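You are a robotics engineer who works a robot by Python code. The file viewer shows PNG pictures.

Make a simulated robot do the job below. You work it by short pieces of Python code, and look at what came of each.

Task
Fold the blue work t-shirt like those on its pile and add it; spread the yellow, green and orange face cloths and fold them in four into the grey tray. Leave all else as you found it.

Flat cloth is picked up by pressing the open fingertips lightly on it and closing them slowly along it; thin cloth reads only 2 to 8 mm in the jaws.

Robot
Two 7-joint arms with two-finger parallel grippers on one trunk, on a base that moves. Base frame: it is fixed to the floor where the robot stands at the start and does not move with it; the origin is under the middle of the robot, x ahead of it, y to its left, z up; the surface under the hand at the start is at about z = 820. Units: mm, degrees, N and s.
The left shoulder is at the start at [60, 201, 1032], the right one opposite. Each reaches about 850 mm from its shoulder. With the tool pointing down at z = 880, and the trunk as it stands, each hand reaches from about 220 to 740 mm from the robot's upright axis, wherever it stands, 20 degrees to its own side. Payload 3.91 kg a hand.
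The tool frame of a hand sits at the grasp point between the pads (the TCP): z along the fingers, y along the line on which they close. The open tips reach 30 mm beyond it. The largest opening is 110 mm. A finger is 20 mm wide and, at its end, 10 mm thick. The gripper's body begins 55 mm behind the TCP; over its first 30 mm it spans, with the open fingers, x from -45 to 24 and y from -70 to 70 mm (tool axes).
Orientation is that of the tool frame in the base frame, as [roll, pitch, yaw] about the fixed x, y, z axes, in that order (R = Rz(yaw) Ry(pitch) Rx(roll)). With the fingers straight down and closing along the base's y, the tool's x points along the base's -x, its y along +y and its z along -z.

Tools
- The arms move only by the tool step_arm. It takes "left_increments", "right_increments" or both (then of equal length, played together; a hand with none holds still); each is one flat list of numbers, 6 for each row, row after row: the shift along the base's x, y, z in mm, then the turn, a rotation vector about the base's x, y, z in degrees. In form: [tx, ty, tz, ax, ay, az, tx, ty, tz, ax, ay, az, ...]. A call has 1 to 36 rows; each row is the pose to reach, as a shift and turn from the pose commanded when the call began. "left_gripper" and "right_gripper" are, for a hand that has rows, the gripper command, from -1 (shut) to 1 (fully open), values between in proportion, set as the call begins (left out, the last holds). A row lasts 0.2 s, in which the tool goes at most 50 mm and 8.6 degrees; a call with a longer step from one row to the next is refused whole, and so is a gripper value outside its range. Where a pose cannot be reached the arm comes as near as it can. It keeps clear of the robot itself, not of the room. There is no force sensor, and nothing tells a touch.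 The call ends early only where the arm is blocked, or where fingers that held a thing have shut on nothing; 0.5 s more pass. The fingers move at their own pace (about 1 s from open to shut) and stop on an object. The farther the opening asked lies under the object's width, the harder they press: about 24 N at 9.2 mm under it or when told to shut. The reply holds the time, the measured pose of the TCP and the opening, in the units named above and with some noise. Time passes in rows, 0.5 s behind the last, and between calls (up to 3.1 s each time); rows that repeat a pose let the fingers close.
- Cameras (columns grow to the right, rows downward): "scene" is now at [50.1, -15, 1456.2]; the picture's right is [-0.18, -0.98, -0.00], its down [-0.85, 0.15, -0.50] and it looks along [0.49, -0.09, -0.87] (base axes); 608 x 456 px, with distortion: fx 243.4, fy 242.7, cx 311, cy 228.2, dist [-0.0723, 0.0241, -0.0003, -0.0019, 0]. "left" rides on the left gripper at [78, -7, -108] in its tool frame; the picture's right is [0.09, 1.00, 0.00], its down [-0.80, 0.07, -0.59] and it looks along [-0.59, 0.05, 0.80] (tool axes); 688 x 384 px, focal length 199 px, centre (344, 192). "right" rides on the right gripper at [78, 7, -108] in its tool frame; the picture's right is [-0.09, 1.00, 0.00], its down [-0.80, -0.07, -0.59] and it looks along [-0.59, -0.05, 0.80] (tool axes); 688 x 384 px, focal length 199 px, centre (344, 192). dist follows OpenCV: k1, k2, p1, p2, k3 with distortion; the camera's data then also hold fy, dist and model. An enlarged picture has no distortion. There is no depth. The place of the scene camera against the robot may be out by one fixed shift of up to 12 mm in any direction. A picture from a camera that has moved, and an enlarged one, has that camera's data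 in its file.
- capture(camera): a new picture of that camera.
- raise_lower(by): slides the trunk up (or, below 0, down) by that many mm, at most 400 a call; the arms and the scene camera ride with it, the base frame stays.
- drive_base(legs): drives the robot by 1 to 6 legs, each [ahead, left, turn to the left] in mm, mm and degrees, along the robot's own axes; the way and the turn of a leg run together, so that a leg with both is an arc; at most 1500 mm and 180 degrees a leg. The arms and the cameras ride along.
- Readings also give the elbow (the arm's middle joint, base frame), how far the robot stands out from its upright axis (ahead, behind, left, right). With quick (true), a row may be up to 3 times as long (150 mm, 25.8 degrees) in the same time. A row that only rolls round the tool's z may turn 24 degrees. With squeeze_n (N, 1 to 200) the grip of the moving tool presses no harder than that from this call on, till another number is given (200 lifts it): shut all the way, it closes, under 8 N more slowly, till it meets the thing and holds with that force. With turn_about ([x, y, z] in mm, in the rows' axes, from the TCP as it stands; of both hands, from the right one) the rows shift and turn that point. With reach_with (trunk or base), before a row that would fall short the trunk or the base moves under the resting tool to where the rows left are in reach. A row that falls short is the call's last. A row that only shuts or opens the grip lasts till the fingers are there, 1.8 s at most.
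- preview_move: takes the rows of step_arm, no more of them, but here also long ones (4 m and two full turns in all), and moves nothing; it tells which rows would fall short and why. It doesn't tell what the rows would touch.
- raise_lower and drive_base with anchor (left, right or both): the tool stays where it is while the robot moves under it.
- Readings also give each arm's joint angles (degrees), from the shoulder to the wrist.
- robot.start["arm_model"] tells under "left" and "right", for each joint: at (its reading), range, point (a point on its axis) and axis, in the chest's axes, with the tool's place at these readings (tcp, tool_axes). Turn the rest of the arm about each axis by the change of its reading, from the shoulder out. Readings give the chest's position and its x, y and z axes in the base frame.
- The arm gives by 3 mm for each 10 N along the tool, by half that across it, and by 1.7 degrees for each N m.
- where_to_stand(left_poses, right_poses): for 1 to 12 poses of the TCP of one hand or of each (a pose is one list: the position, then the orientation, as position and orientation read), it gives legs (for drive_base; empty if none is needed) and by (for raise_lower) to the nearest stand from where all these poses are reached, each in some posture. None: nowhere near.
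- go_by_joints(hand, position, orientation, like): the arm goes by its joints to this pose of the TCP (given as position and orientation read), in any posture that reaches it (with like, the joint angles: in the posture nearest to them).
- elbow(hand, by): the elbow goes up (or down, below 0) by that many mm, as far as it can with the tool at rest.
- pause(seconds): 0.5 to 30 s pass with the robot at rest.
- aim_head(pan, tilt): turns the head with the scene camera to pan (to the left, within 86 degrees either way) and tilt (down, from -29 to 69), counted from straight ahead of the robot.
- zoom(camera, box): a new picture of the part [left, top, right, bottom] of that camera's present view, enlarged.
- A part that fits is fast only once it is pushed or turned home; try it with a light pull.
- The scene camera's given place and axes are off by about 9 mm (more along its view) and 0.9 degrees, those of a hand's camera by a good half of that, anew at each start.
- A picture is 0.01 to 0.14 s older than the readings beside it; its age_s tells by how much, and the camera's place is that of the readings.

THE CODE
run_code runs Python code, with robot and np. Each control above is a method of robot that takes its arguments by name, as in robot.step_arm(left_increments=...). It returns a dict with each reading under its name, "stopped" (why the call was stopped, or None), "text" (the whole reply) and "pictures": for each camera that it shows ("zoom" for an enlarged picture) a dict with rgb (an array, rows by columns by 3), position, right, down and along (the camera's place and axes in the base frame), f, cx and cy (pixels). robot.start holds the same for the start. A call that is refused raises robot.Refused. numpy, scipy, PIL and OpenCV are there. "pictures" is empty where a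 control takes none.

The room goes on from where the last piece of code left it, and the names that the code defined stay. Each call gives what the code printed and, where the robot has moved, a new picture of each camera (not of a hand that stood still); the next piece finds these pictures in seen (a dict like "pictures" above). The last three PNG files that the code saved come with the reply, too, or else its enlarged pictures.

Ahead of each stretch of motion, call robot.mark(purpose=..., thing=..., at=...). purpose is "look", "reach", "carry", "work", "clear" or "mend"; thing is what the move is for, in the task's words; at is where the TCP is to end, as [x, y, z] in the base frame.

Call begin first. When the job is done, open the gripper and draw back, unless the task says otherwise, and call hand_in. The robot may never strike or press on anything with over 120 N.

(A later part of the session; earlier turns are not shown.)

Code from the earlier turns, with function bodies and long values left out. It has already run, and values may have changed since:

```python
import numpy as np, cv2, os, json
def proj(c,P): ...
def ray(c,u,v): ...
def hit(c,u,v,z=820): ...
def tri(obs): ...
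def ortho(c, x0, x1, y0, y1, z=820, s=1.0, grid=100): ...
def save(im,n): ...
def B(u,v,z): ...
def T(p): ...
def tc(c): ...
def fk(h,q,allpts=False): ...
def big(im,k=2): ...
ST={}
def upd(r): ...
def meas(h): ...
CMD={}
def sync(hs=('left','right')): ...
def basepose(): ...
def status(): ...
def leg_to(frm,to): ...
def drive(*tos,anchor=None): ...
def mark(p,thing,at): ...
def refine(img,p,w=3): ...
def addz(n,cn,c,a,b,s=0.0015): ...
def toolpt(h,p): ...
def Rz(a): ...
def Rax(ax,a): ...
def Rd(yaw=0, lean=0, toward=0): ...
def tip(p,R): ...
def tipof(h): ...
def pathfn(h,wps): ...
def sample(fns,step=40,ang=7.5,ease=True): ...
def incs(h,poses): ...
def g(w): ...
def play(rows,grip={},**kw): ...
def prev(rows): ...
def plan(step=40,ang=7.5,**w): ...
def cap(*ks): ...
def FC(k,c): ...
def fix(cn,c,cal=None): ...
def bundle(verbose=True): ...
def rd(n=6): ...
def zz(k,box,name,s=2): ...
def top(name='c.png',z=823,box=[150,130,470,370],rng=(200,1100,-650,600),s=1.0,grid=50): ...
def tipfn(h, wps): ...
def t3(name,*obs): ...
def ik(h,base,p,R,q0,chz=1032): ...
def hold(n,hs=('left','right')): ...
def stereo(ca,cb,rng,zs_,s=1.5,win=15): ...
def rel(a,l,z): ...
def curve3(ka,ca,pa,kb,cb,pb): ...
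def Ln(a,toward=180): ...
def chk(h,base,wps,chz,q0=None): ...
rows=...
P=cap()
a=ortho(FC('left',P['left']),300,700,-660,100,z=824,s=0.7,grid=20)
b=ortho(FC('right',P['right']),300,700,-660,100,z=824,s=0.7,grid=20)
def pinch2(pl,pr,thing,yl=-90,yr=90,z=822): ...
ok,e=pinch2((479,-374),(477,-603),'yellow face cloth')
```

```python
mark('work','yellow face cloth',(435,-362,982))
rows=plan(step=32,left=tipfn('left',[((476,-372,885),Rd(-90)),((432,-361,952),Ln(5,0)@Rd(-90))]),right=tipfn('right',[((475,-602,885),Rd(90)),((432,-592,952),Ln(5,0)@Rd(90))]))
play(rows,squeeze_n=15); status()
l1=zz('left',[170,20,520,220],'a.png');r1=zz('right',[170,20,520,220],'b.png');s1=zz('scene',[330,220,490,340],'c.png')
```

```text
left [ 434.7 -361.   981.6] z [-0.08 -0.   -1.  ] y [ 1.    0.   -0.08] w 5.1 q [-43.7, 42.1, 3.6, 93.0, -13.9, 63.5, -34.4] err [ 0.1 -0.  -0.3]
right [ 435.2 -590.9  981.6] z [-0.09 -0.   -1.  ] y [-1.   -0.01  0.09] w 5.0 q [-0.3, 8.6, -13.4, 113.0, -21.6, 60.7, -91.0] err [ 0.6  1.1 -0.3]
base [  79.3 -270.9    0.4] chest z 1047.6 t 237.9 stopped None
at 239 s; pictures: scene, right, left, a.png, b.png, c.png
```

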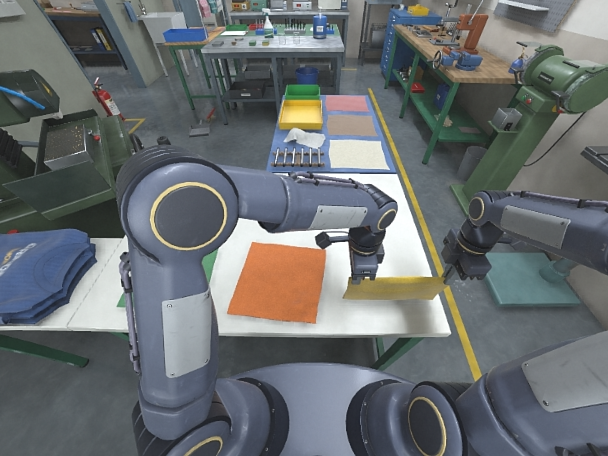

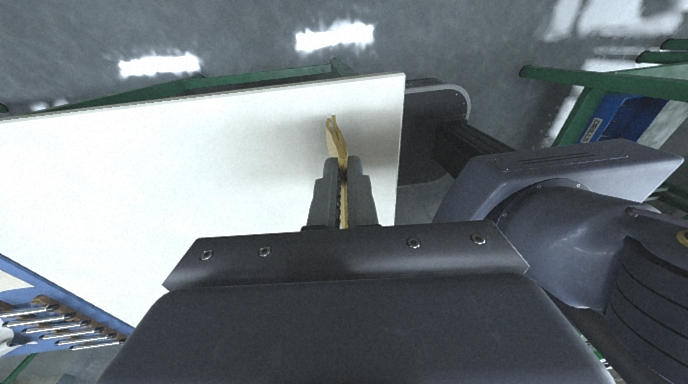

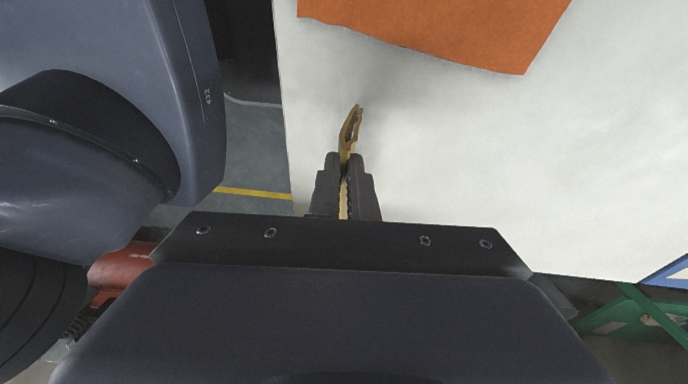

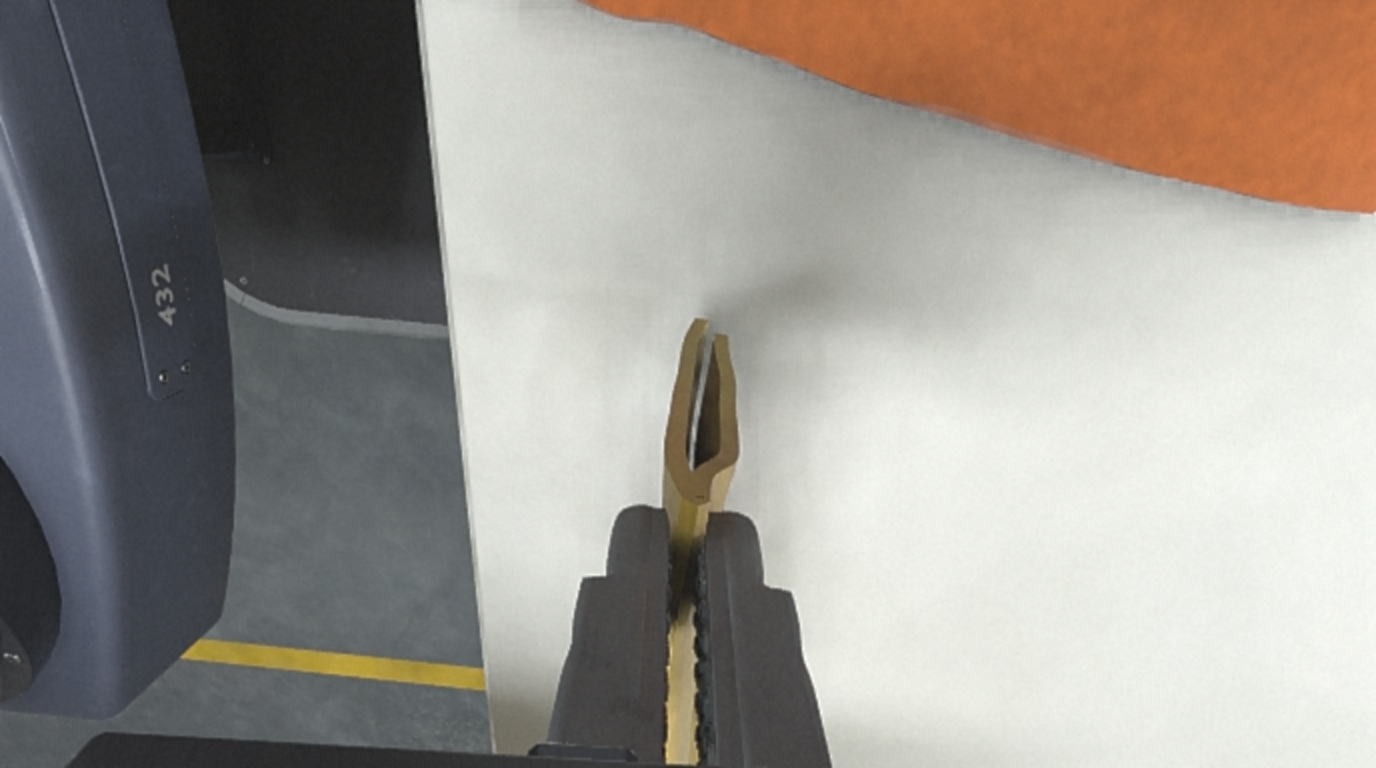

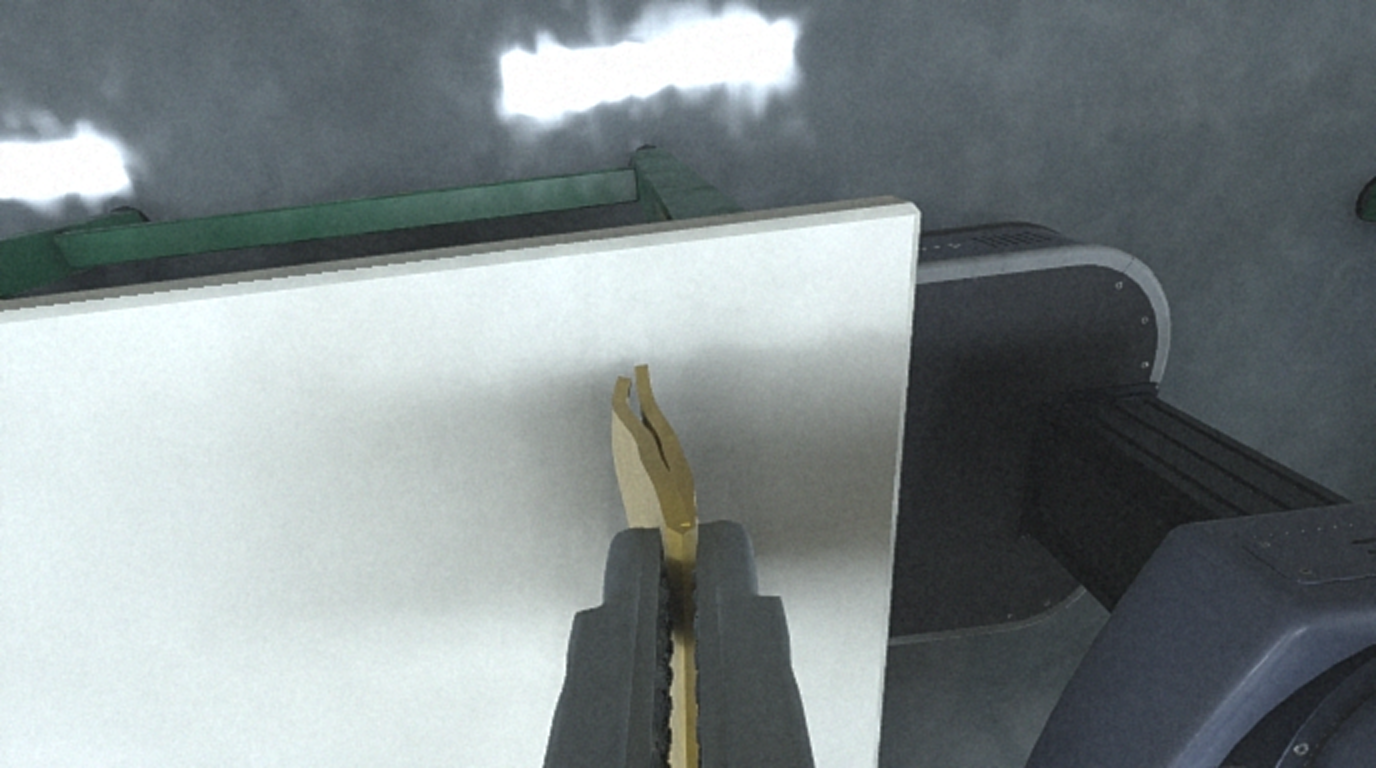

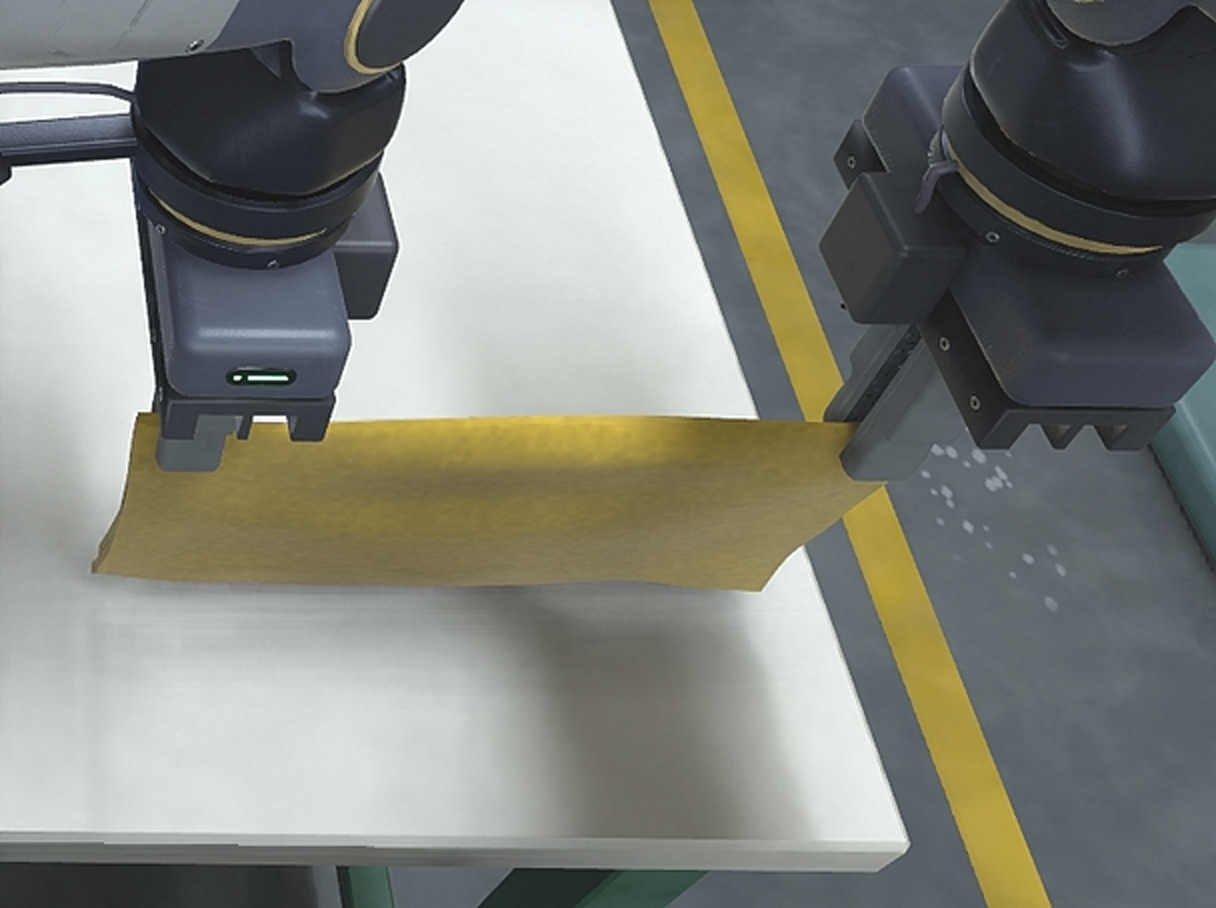

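```python
pth=[(482,930,11),(535,882,17),(585,837,23)]
rows=plan(step=30,left=tipfn('left',[((u,-361,z),Ln(a,0)@Rd(-90)) for u,z,a in pth]),right=tipfn('right',[((u,-592,z),Ln(a,0)@Rd(90)) for u,z,a in pth]))
prev(rows)
mark('work','yellow face cloth',(597,-361,865))
play(rows,squeeze_n=15); status()
l1=zz('left',[130,40,480,240],'a.png');r1=zz('right',[220,40,570,240],'b.png');s1=zz('scene',[320,220,480,340],'c.png')
```

```text
8 rows; every row is in reach
left [ 597.  -361.2  863.9] z [-0.39 -0.   -0.92] y [ 0.92  0.   -0.39] w 5.0 q [-26.1, 79.3, 4.5, 41.2, -10.0, 89.1, -55.2] err [ 0.3 -0.2 -0.7]
right [ 596.9 -591.8  864.1] z [-0.39  0.   -0.92] y [-0.92 -0.    0.39] w 5.0 q [6.2, 53.7, -11.0, 66.2, -15.0, 79.4, -94.8] err [ 0.2  0.2 -0.5]
base [  79.3 -270.9    0.4] chest z 1047.6 t 243.4 stopped None
at 243 s; pictures: scene, right, left, a.png, b.png, c.png
```

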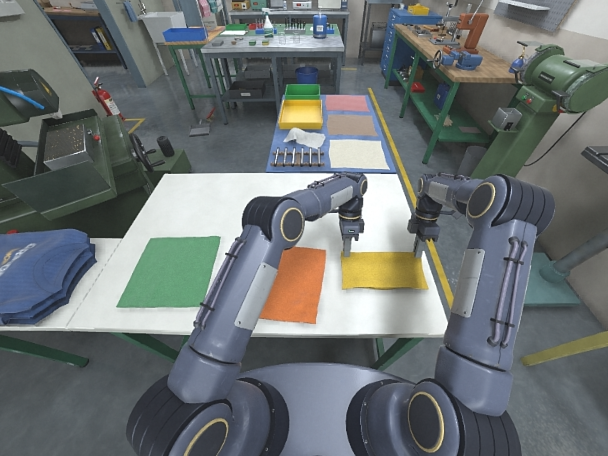

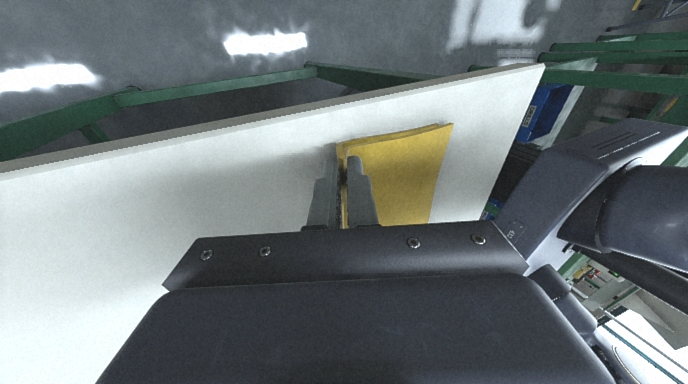

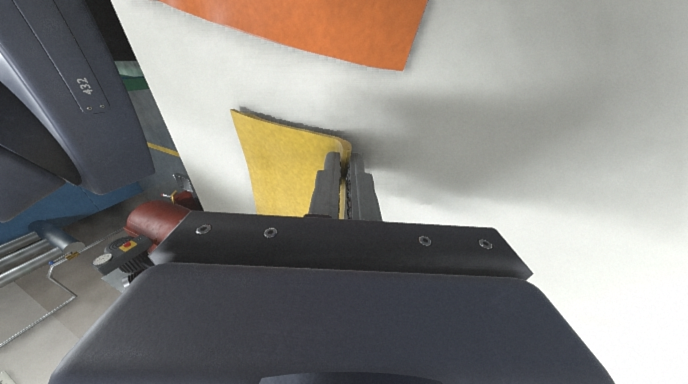

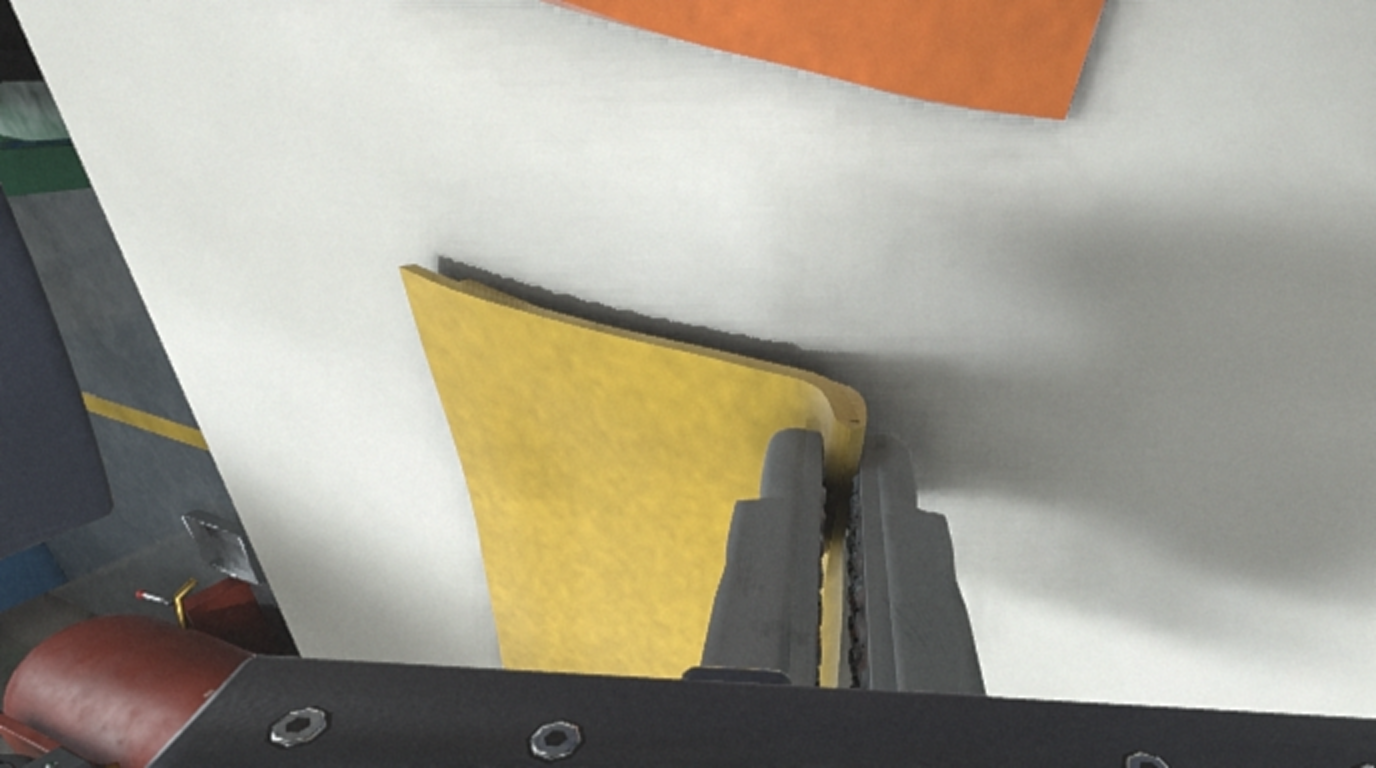

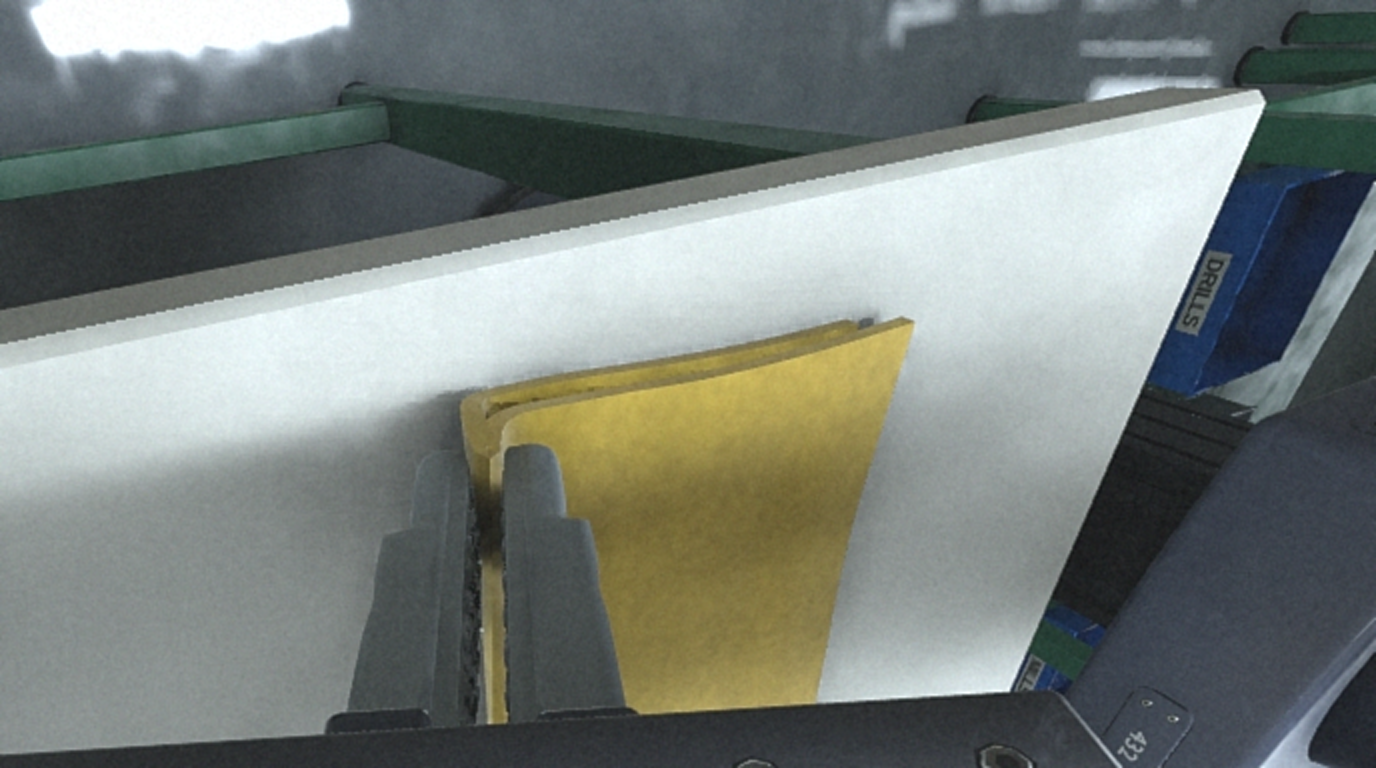

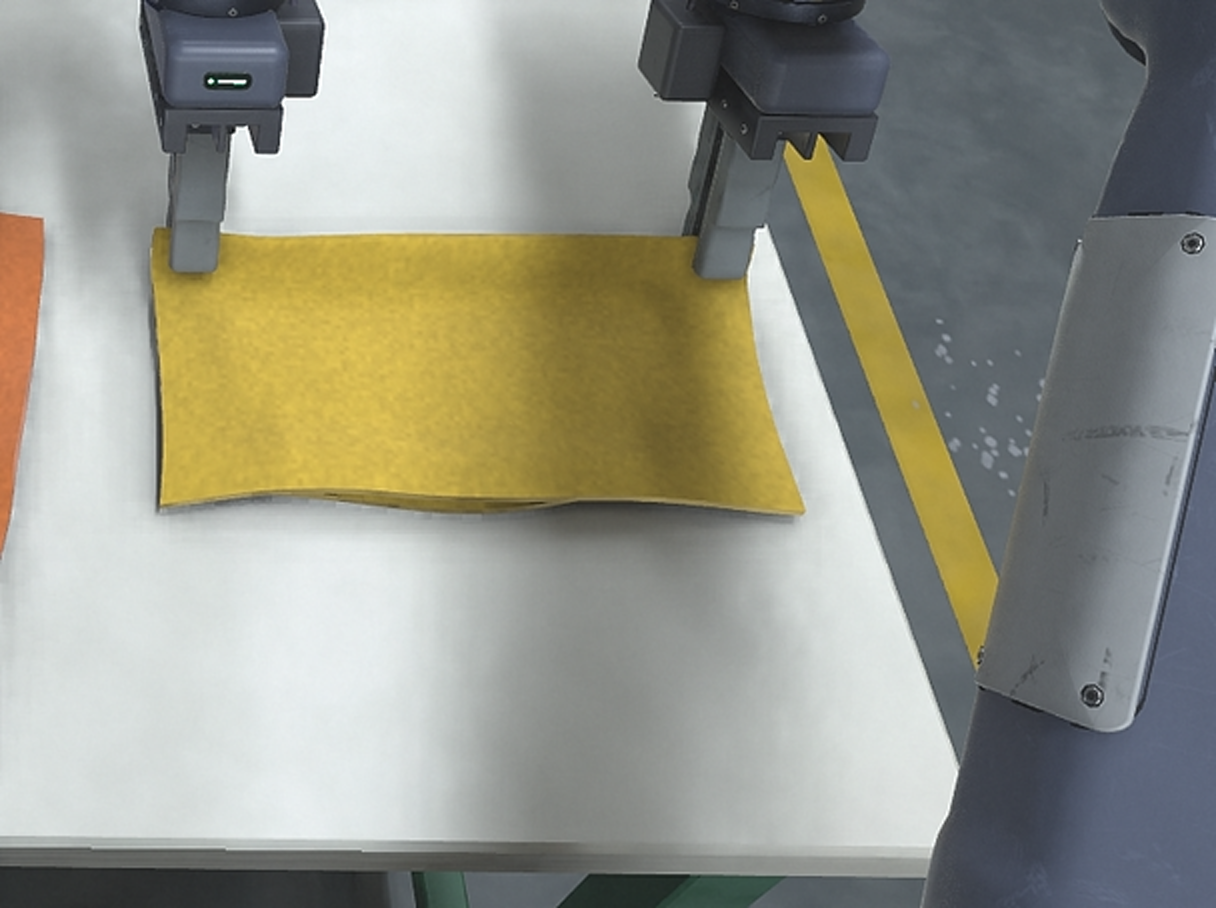

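```python
mark('clear','yellow face cloth',(542,-478,925))
play(hold(1),grip={'left':22,'right':22},squeeze_n=200)
rows=plan(step=40,ang=8,left=tipfn('left',[((603,-361,878),Ln(19,0)@Rd(-88)),((580,-415,910),Ln(8,0)@Rd(-48)),((542,-478,895),Rd(0))]),
 right=tipfn('right',[((603,-594,878),Ln(19,0)@Rd(90)),((575,-640,935),Ln(8,0)@Rd(90)),((530,-665,985),Rd(90))]))
prev(rows)
play({h:rows[h][:2] for h in rows}); play({h:rows[h][2:] for h in rows},grip={'left':66,'right':52}); status()
l1=zz('left',[150,40,540,260],'a.png'); s1=zz('scene',[320,220,480,340],'b.png')
a=ortho(FC('left',l1),440,660,-640,-320,z=828,s=0.4,grid=20);b=ortho(FC('scene',s1),440,660,-640,-320,z=828,s=0.4,grid=20)
save(np.vstack([a,b]),'c.png')
```

```text
14 rows; every row is in reach
left [ 543.  -478.4  924. ] z [-0.  0. -1.] y [0. 1. 0.] w 65.9 q [-52.5, 71.3, -14.7, 53.9, 0.0, 70.1, 45.5] err [ 1.  -0.4 -1. ]
right [ 531.  -665.5 1014.7] z [-0. -0. -1.] y [-1. -0.  0.] w 52.0 q [8.0, 18.8, -12.6, 88.6, -16.5, 66.8, -103.8] err [ 1.  -0.5 -0.3]
base [  79.3 -270.9    0.4] chest z 1048.2 t 248.1 stopped None
at 248 s; pictures: scene, right, left, a.png, b.png, c.png
```

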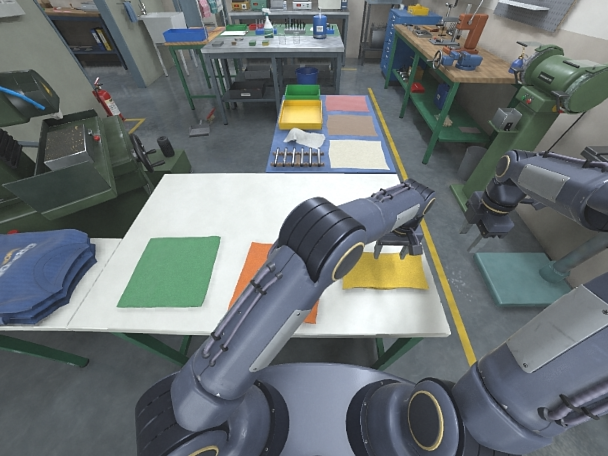

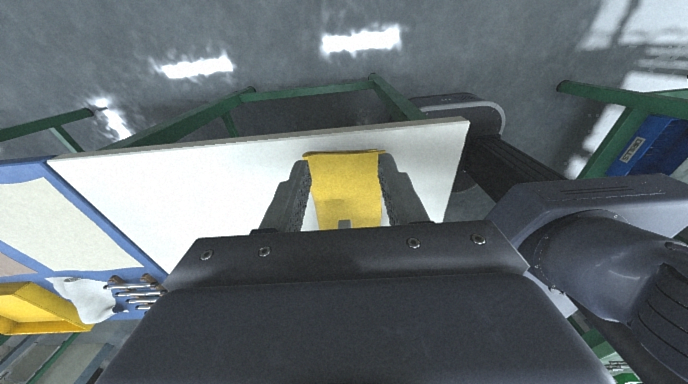

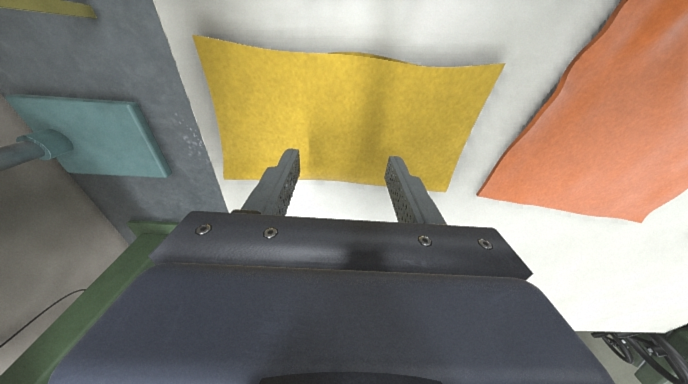

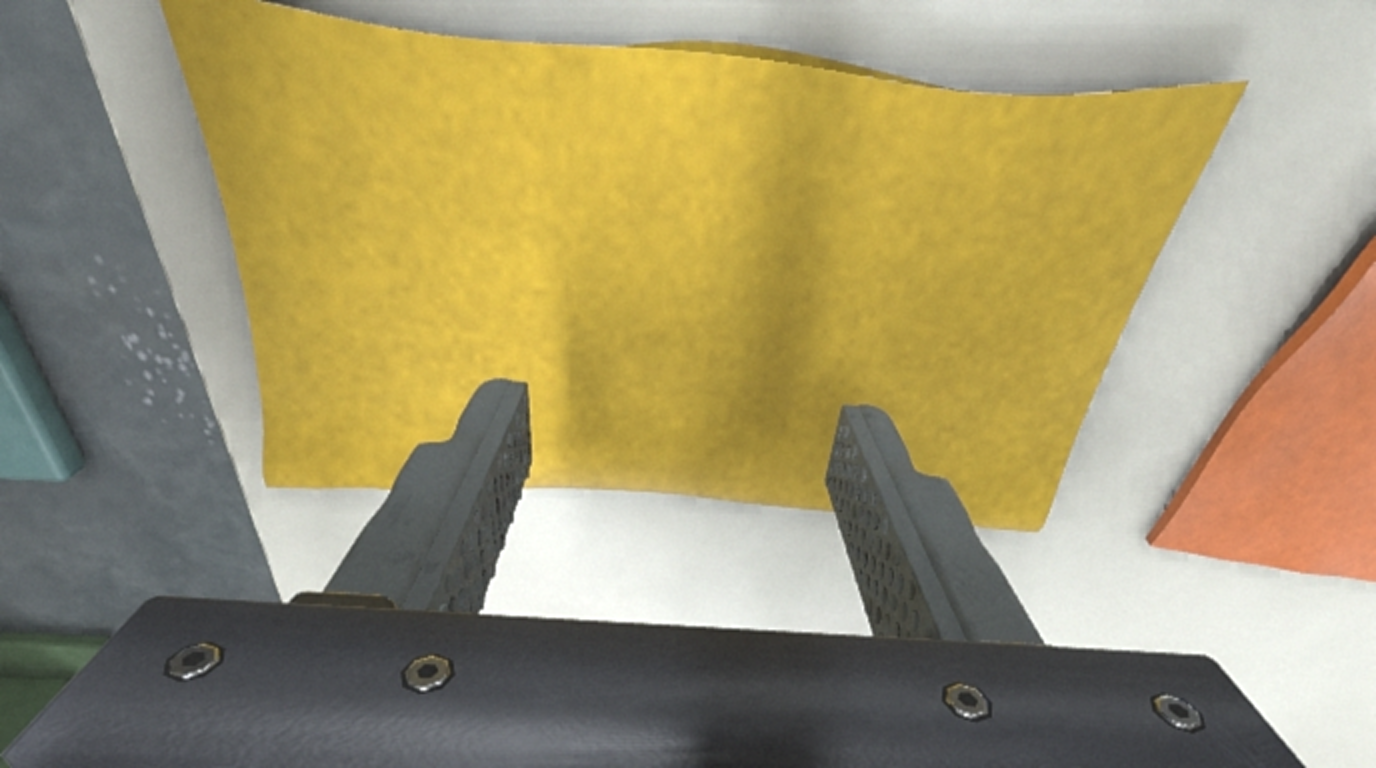

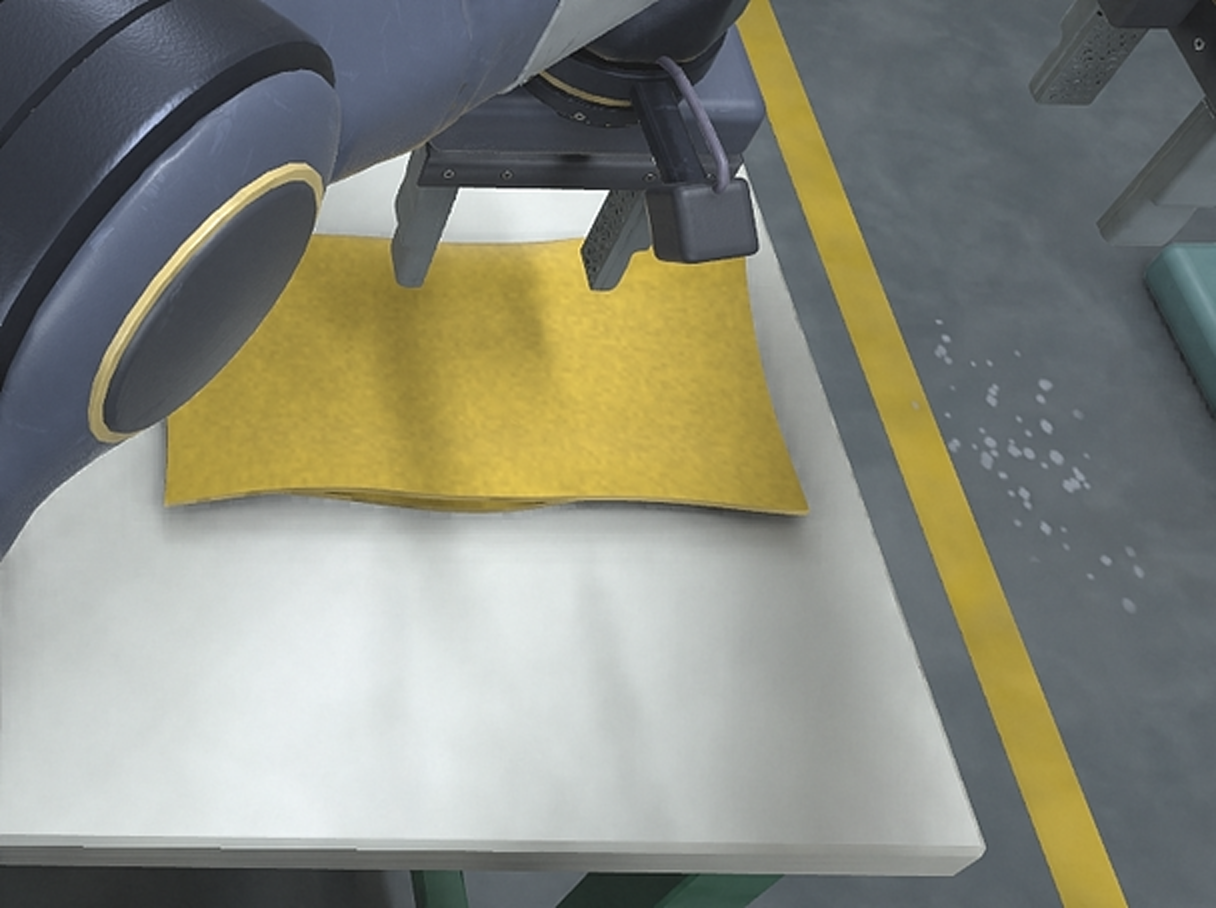

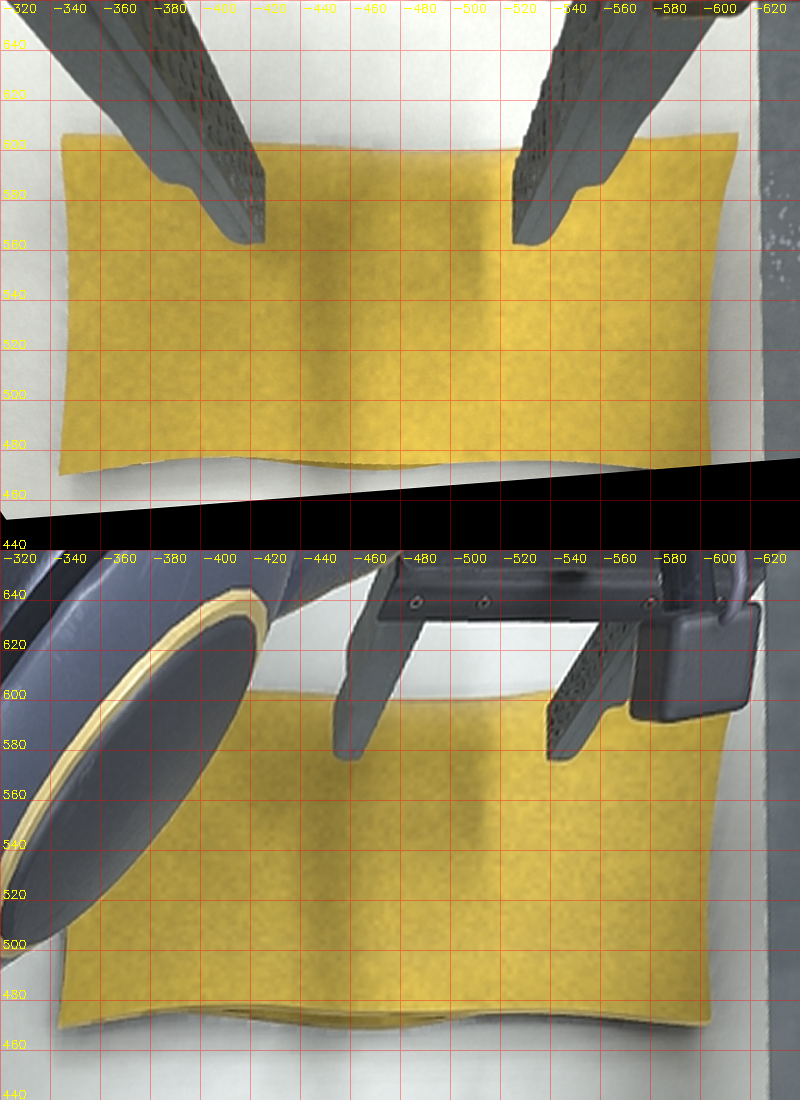

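```python
def pinch1(p,thing,yaw=0,z=824.5):
    mark('reach',thing,(p[0],p[1],z+30))
    rows=plan(step=25,left=tipfn('left',[((*p,z+22),Rd(yaw)),((*p,z),Rd(yaw))]))
    ok=play(rows,squeeze_n=200)
    e=(meas('left')[0]-CMD['left'][0]).round(1);print('give',e)
    return ok,e
ok,e=pinch1((541,-481),'yellow face cloth')
if ok and e[2]>1.2:
    mark('work','yellow face cloth',(541,-481,855))
    play(hold(1,('left',)),grip={'left':0},squeeze_n=7)
status()
l1=zz('left',[130,0,560,240],'a.png'); s1=zz('scene',[320,220,480,340],'b.png')
```

```text
give [0.7 0.  2.4]
left [ 541.7 -481.2  857. ] z [ 0.01 -0.   -1.  ] y [ 0.  1. -0.] w 20.5 q [-51.3, 76.9, -14.3, 56.1, -0.1, 61.9, 45.6] err [ 0.7 -0.2  2.5]
right [ 530.6 -665.7 1014.7] z [-0. -0. -1.] y [-1. -0.  0.] w 52.0 q [8.0, 18.8, -12.7, 88.6, -16.4, 66.8, -103.8] err [ 0.6 -0.7 -0.3]
base [  79.3 -270.9    0.4] chest z 1048.2 t 253.7 stopped None
at 254 s; pictures: scene, left, a.png, b.png
```

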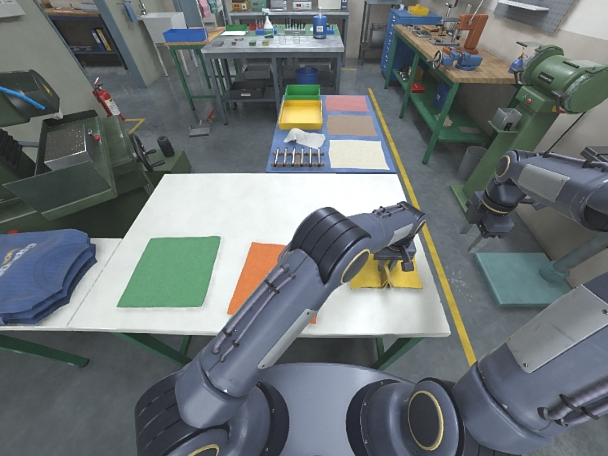

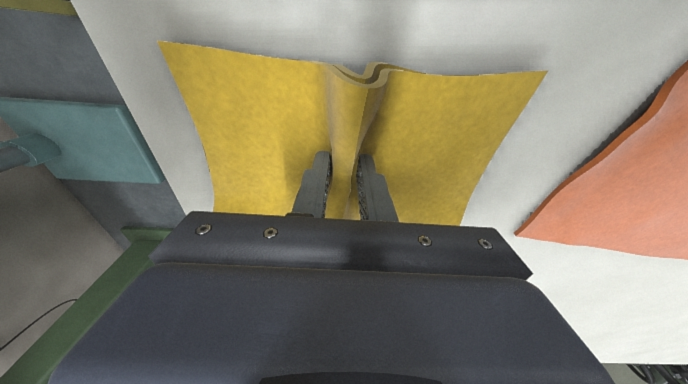

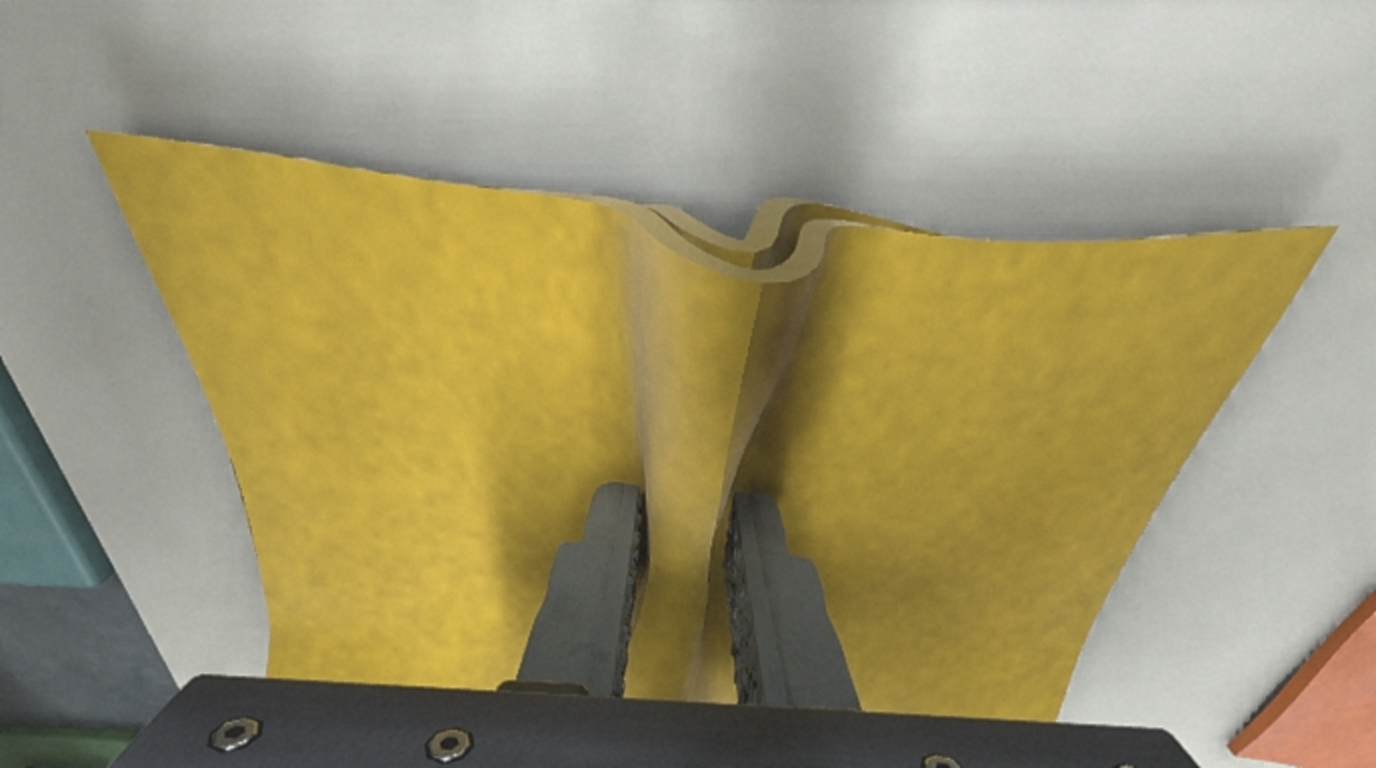

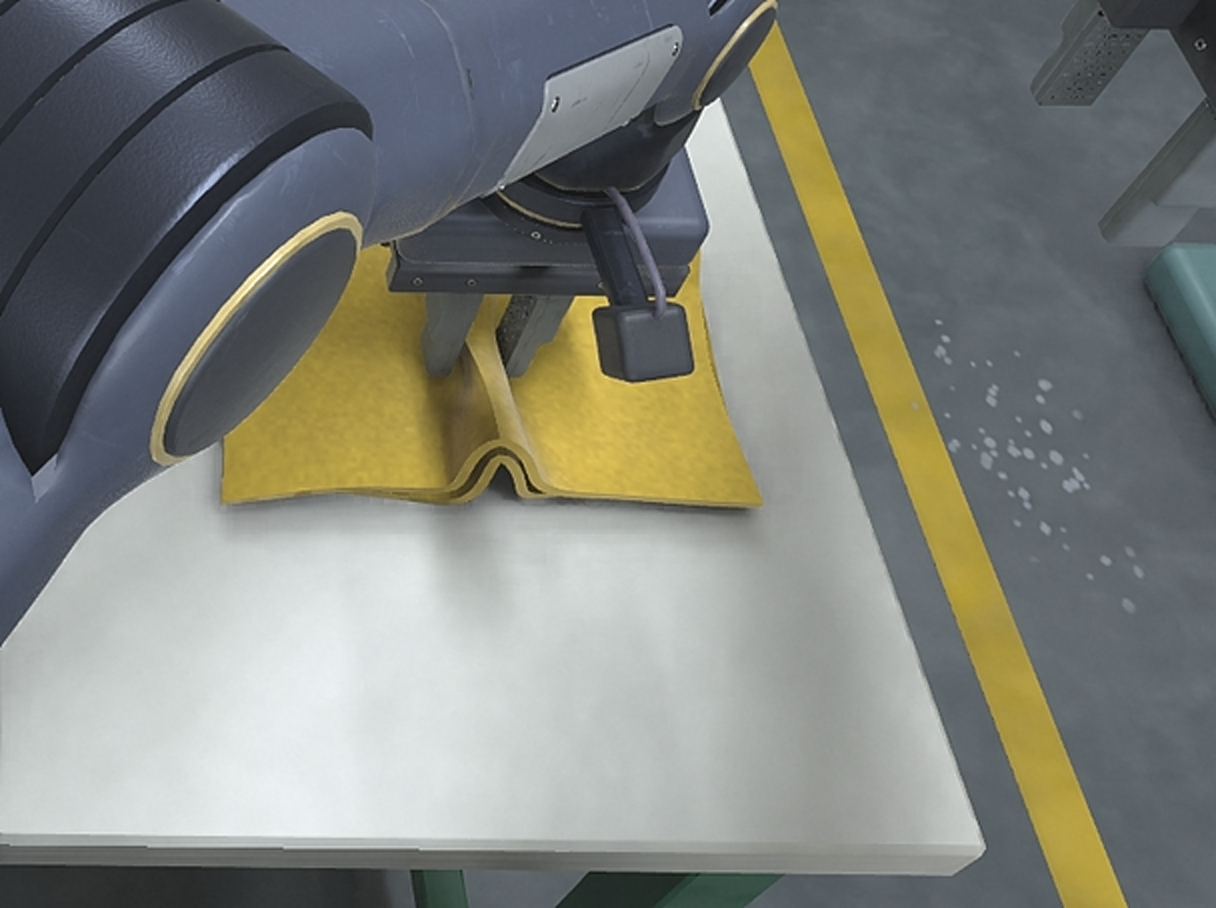

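```python
play(hold(1,('left',)),grip={'left':0},squeeze_n=20); print(ST['left_grip_width'])
if ST['left_grip_width']<17:
    mark('work','yellow face cloth',(520,-430,1020))
    rows=plan(step=35,left=tipfn('left',[((540,-479,900),Rd(0)),((520,-430,990),Rd(-15))]))
    play(rows,squeeze_n=20)
status()
l1=zz('left',[170,20,520,220],'a.png'); s1=zz('scene',[320,200,480,320],'b.png')
```

```text
13.8
left [ 520.4 -429.9 1019. ] z [ 0.  0. -1.] y [0.26 0.97 0.  ] w 11.4 q [-53.9, 55.7, -13.9, 64.1, -3.0, 75.0, 30.2] err [ 0.4  0.1 -1. ]
right [ 530.8 -666.1 1014.5] z [-0. -0. -1.] y [-1. -0.  0.] w 52.0 q [8.0, 18.8, -12.7, 88.6, -16.4, 66.8, -103.8] err [ 0.8 -1.1 -0.5]
base [  79.3 -270.9    0.4] chest z 1048.2 t 256.1 stopped None
at 257 s; pictures: scene, left, a.png, b.png
```

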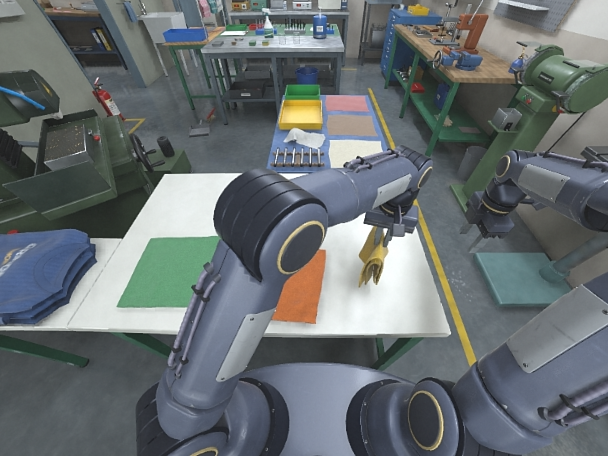

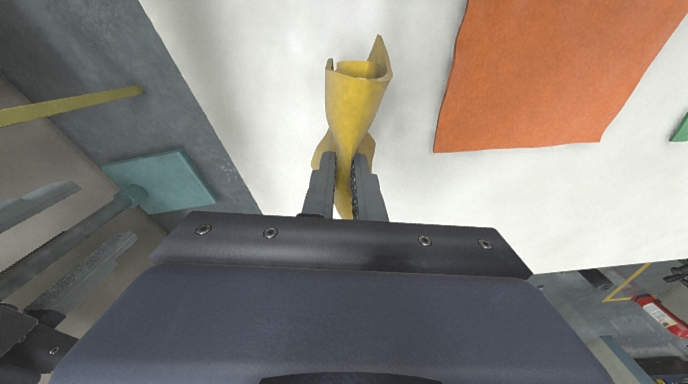

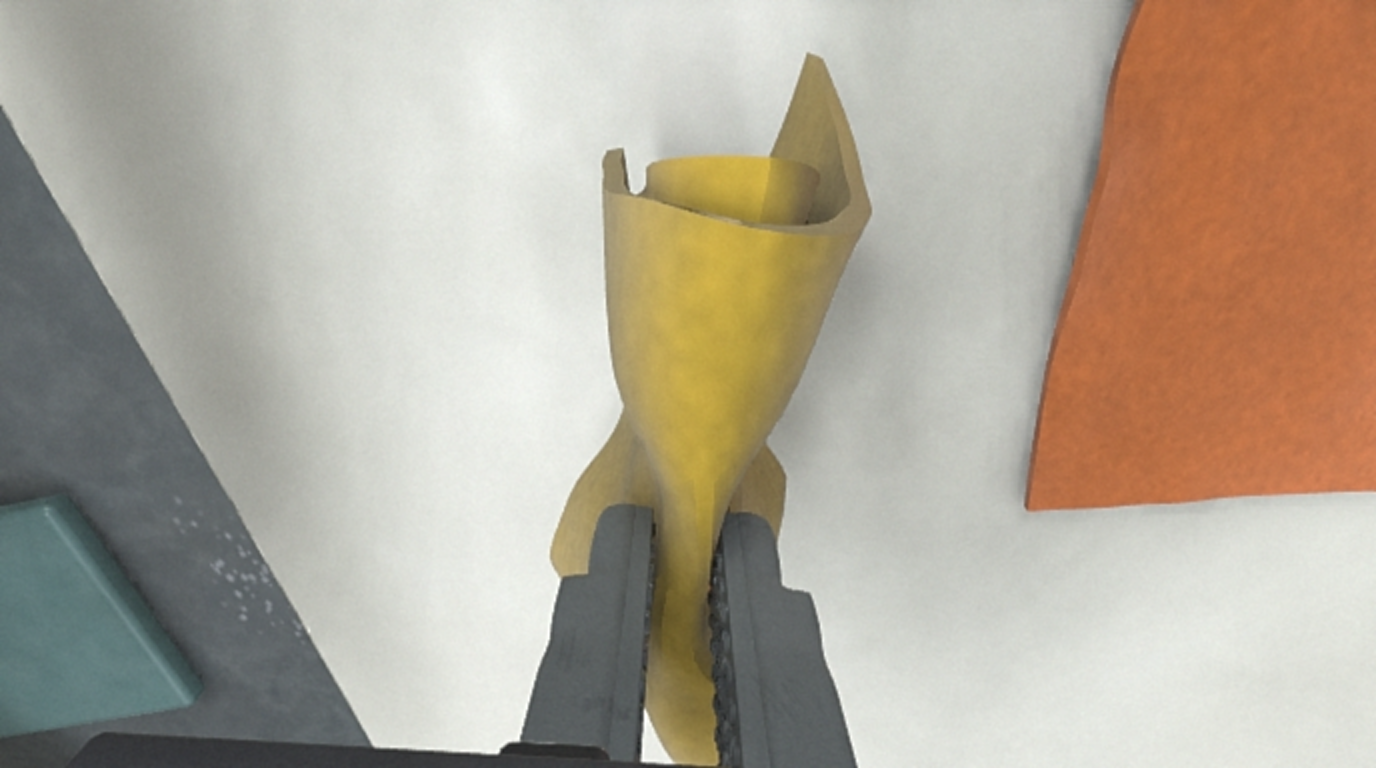

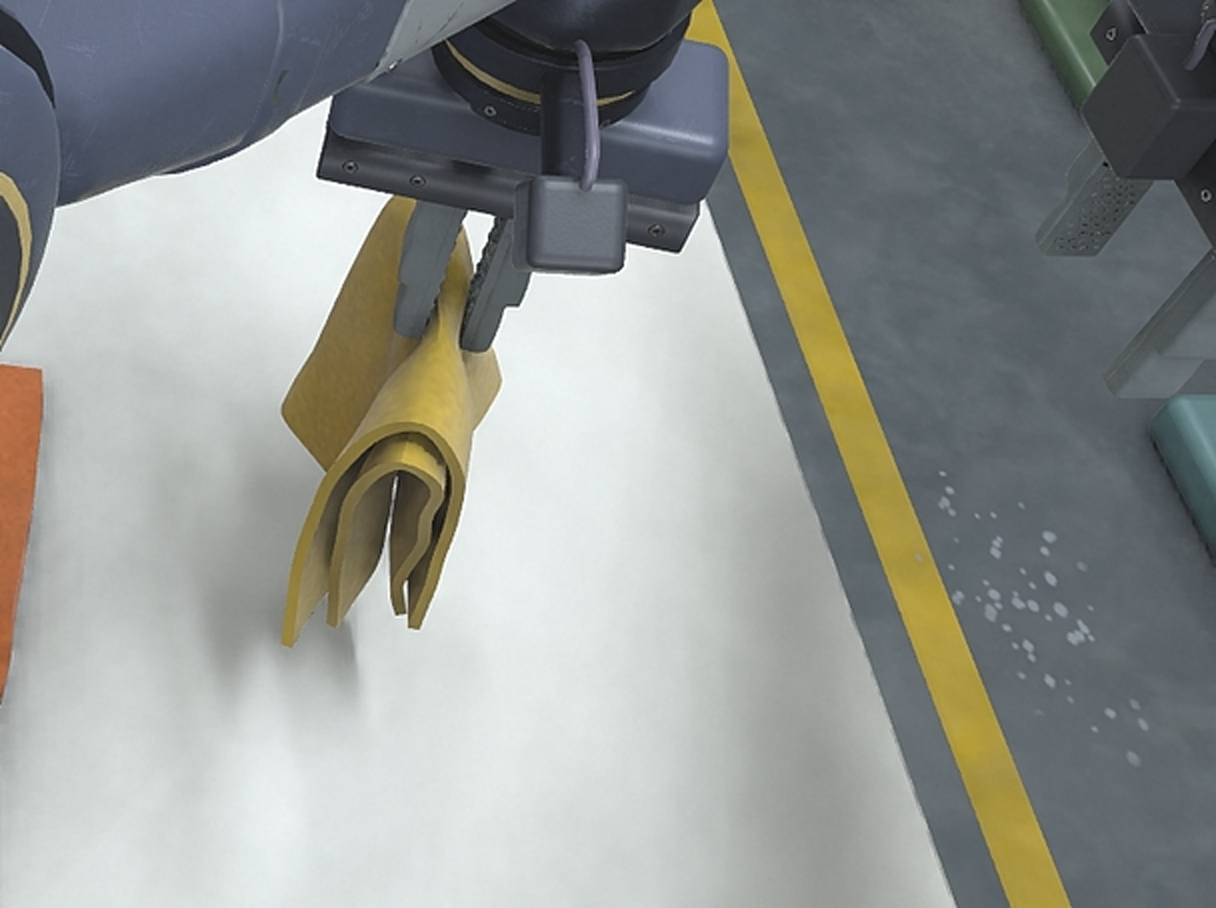

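```python
mark('carry','yellow face cloth',(405,940,1090))
rows=plan(step=46,ang=8,left=tipfn('left',[((500,-210,1040),Rd(-45)),((480,10,1058),Rd(-72,6,0)),((462,228,1060),Rd(-90,12,0))]))
prev(rows)
play(rows,squeeze_n=20)
drive((14,-40,0),(14,440,0)); status()
P=cap(); save(big(P['scene']['rgb'],2),'a.png'); save(big(P['left']['rgb'],2),'b.png')
```

```text
16 rows; every row is in reach
left [ 399.7  938.7 1088.7] z [-0.2  -0.   -0.98] y [ 0.98  0.   -0.2 ] w 8.2 q [9.2, 19.9, -26.8, 70.0, -14.2, 90.6, -123.3] err [0. 0. 0.]
right [ 463.8   44.9 1014.6] z [-0.   -0.01 -1.  ] y [-1. -0.  0.] w 52.0 q [8.1, 18.8, -12.7, 88.5, -16.4, 66.9, -103.9] err [0. 0. 0.]
base [ 13.5 439.1   0.5] chest z 1047.3 t 264.8 stopped None
at 265 s; pictures: scene, right, left, a.png, b.png
```

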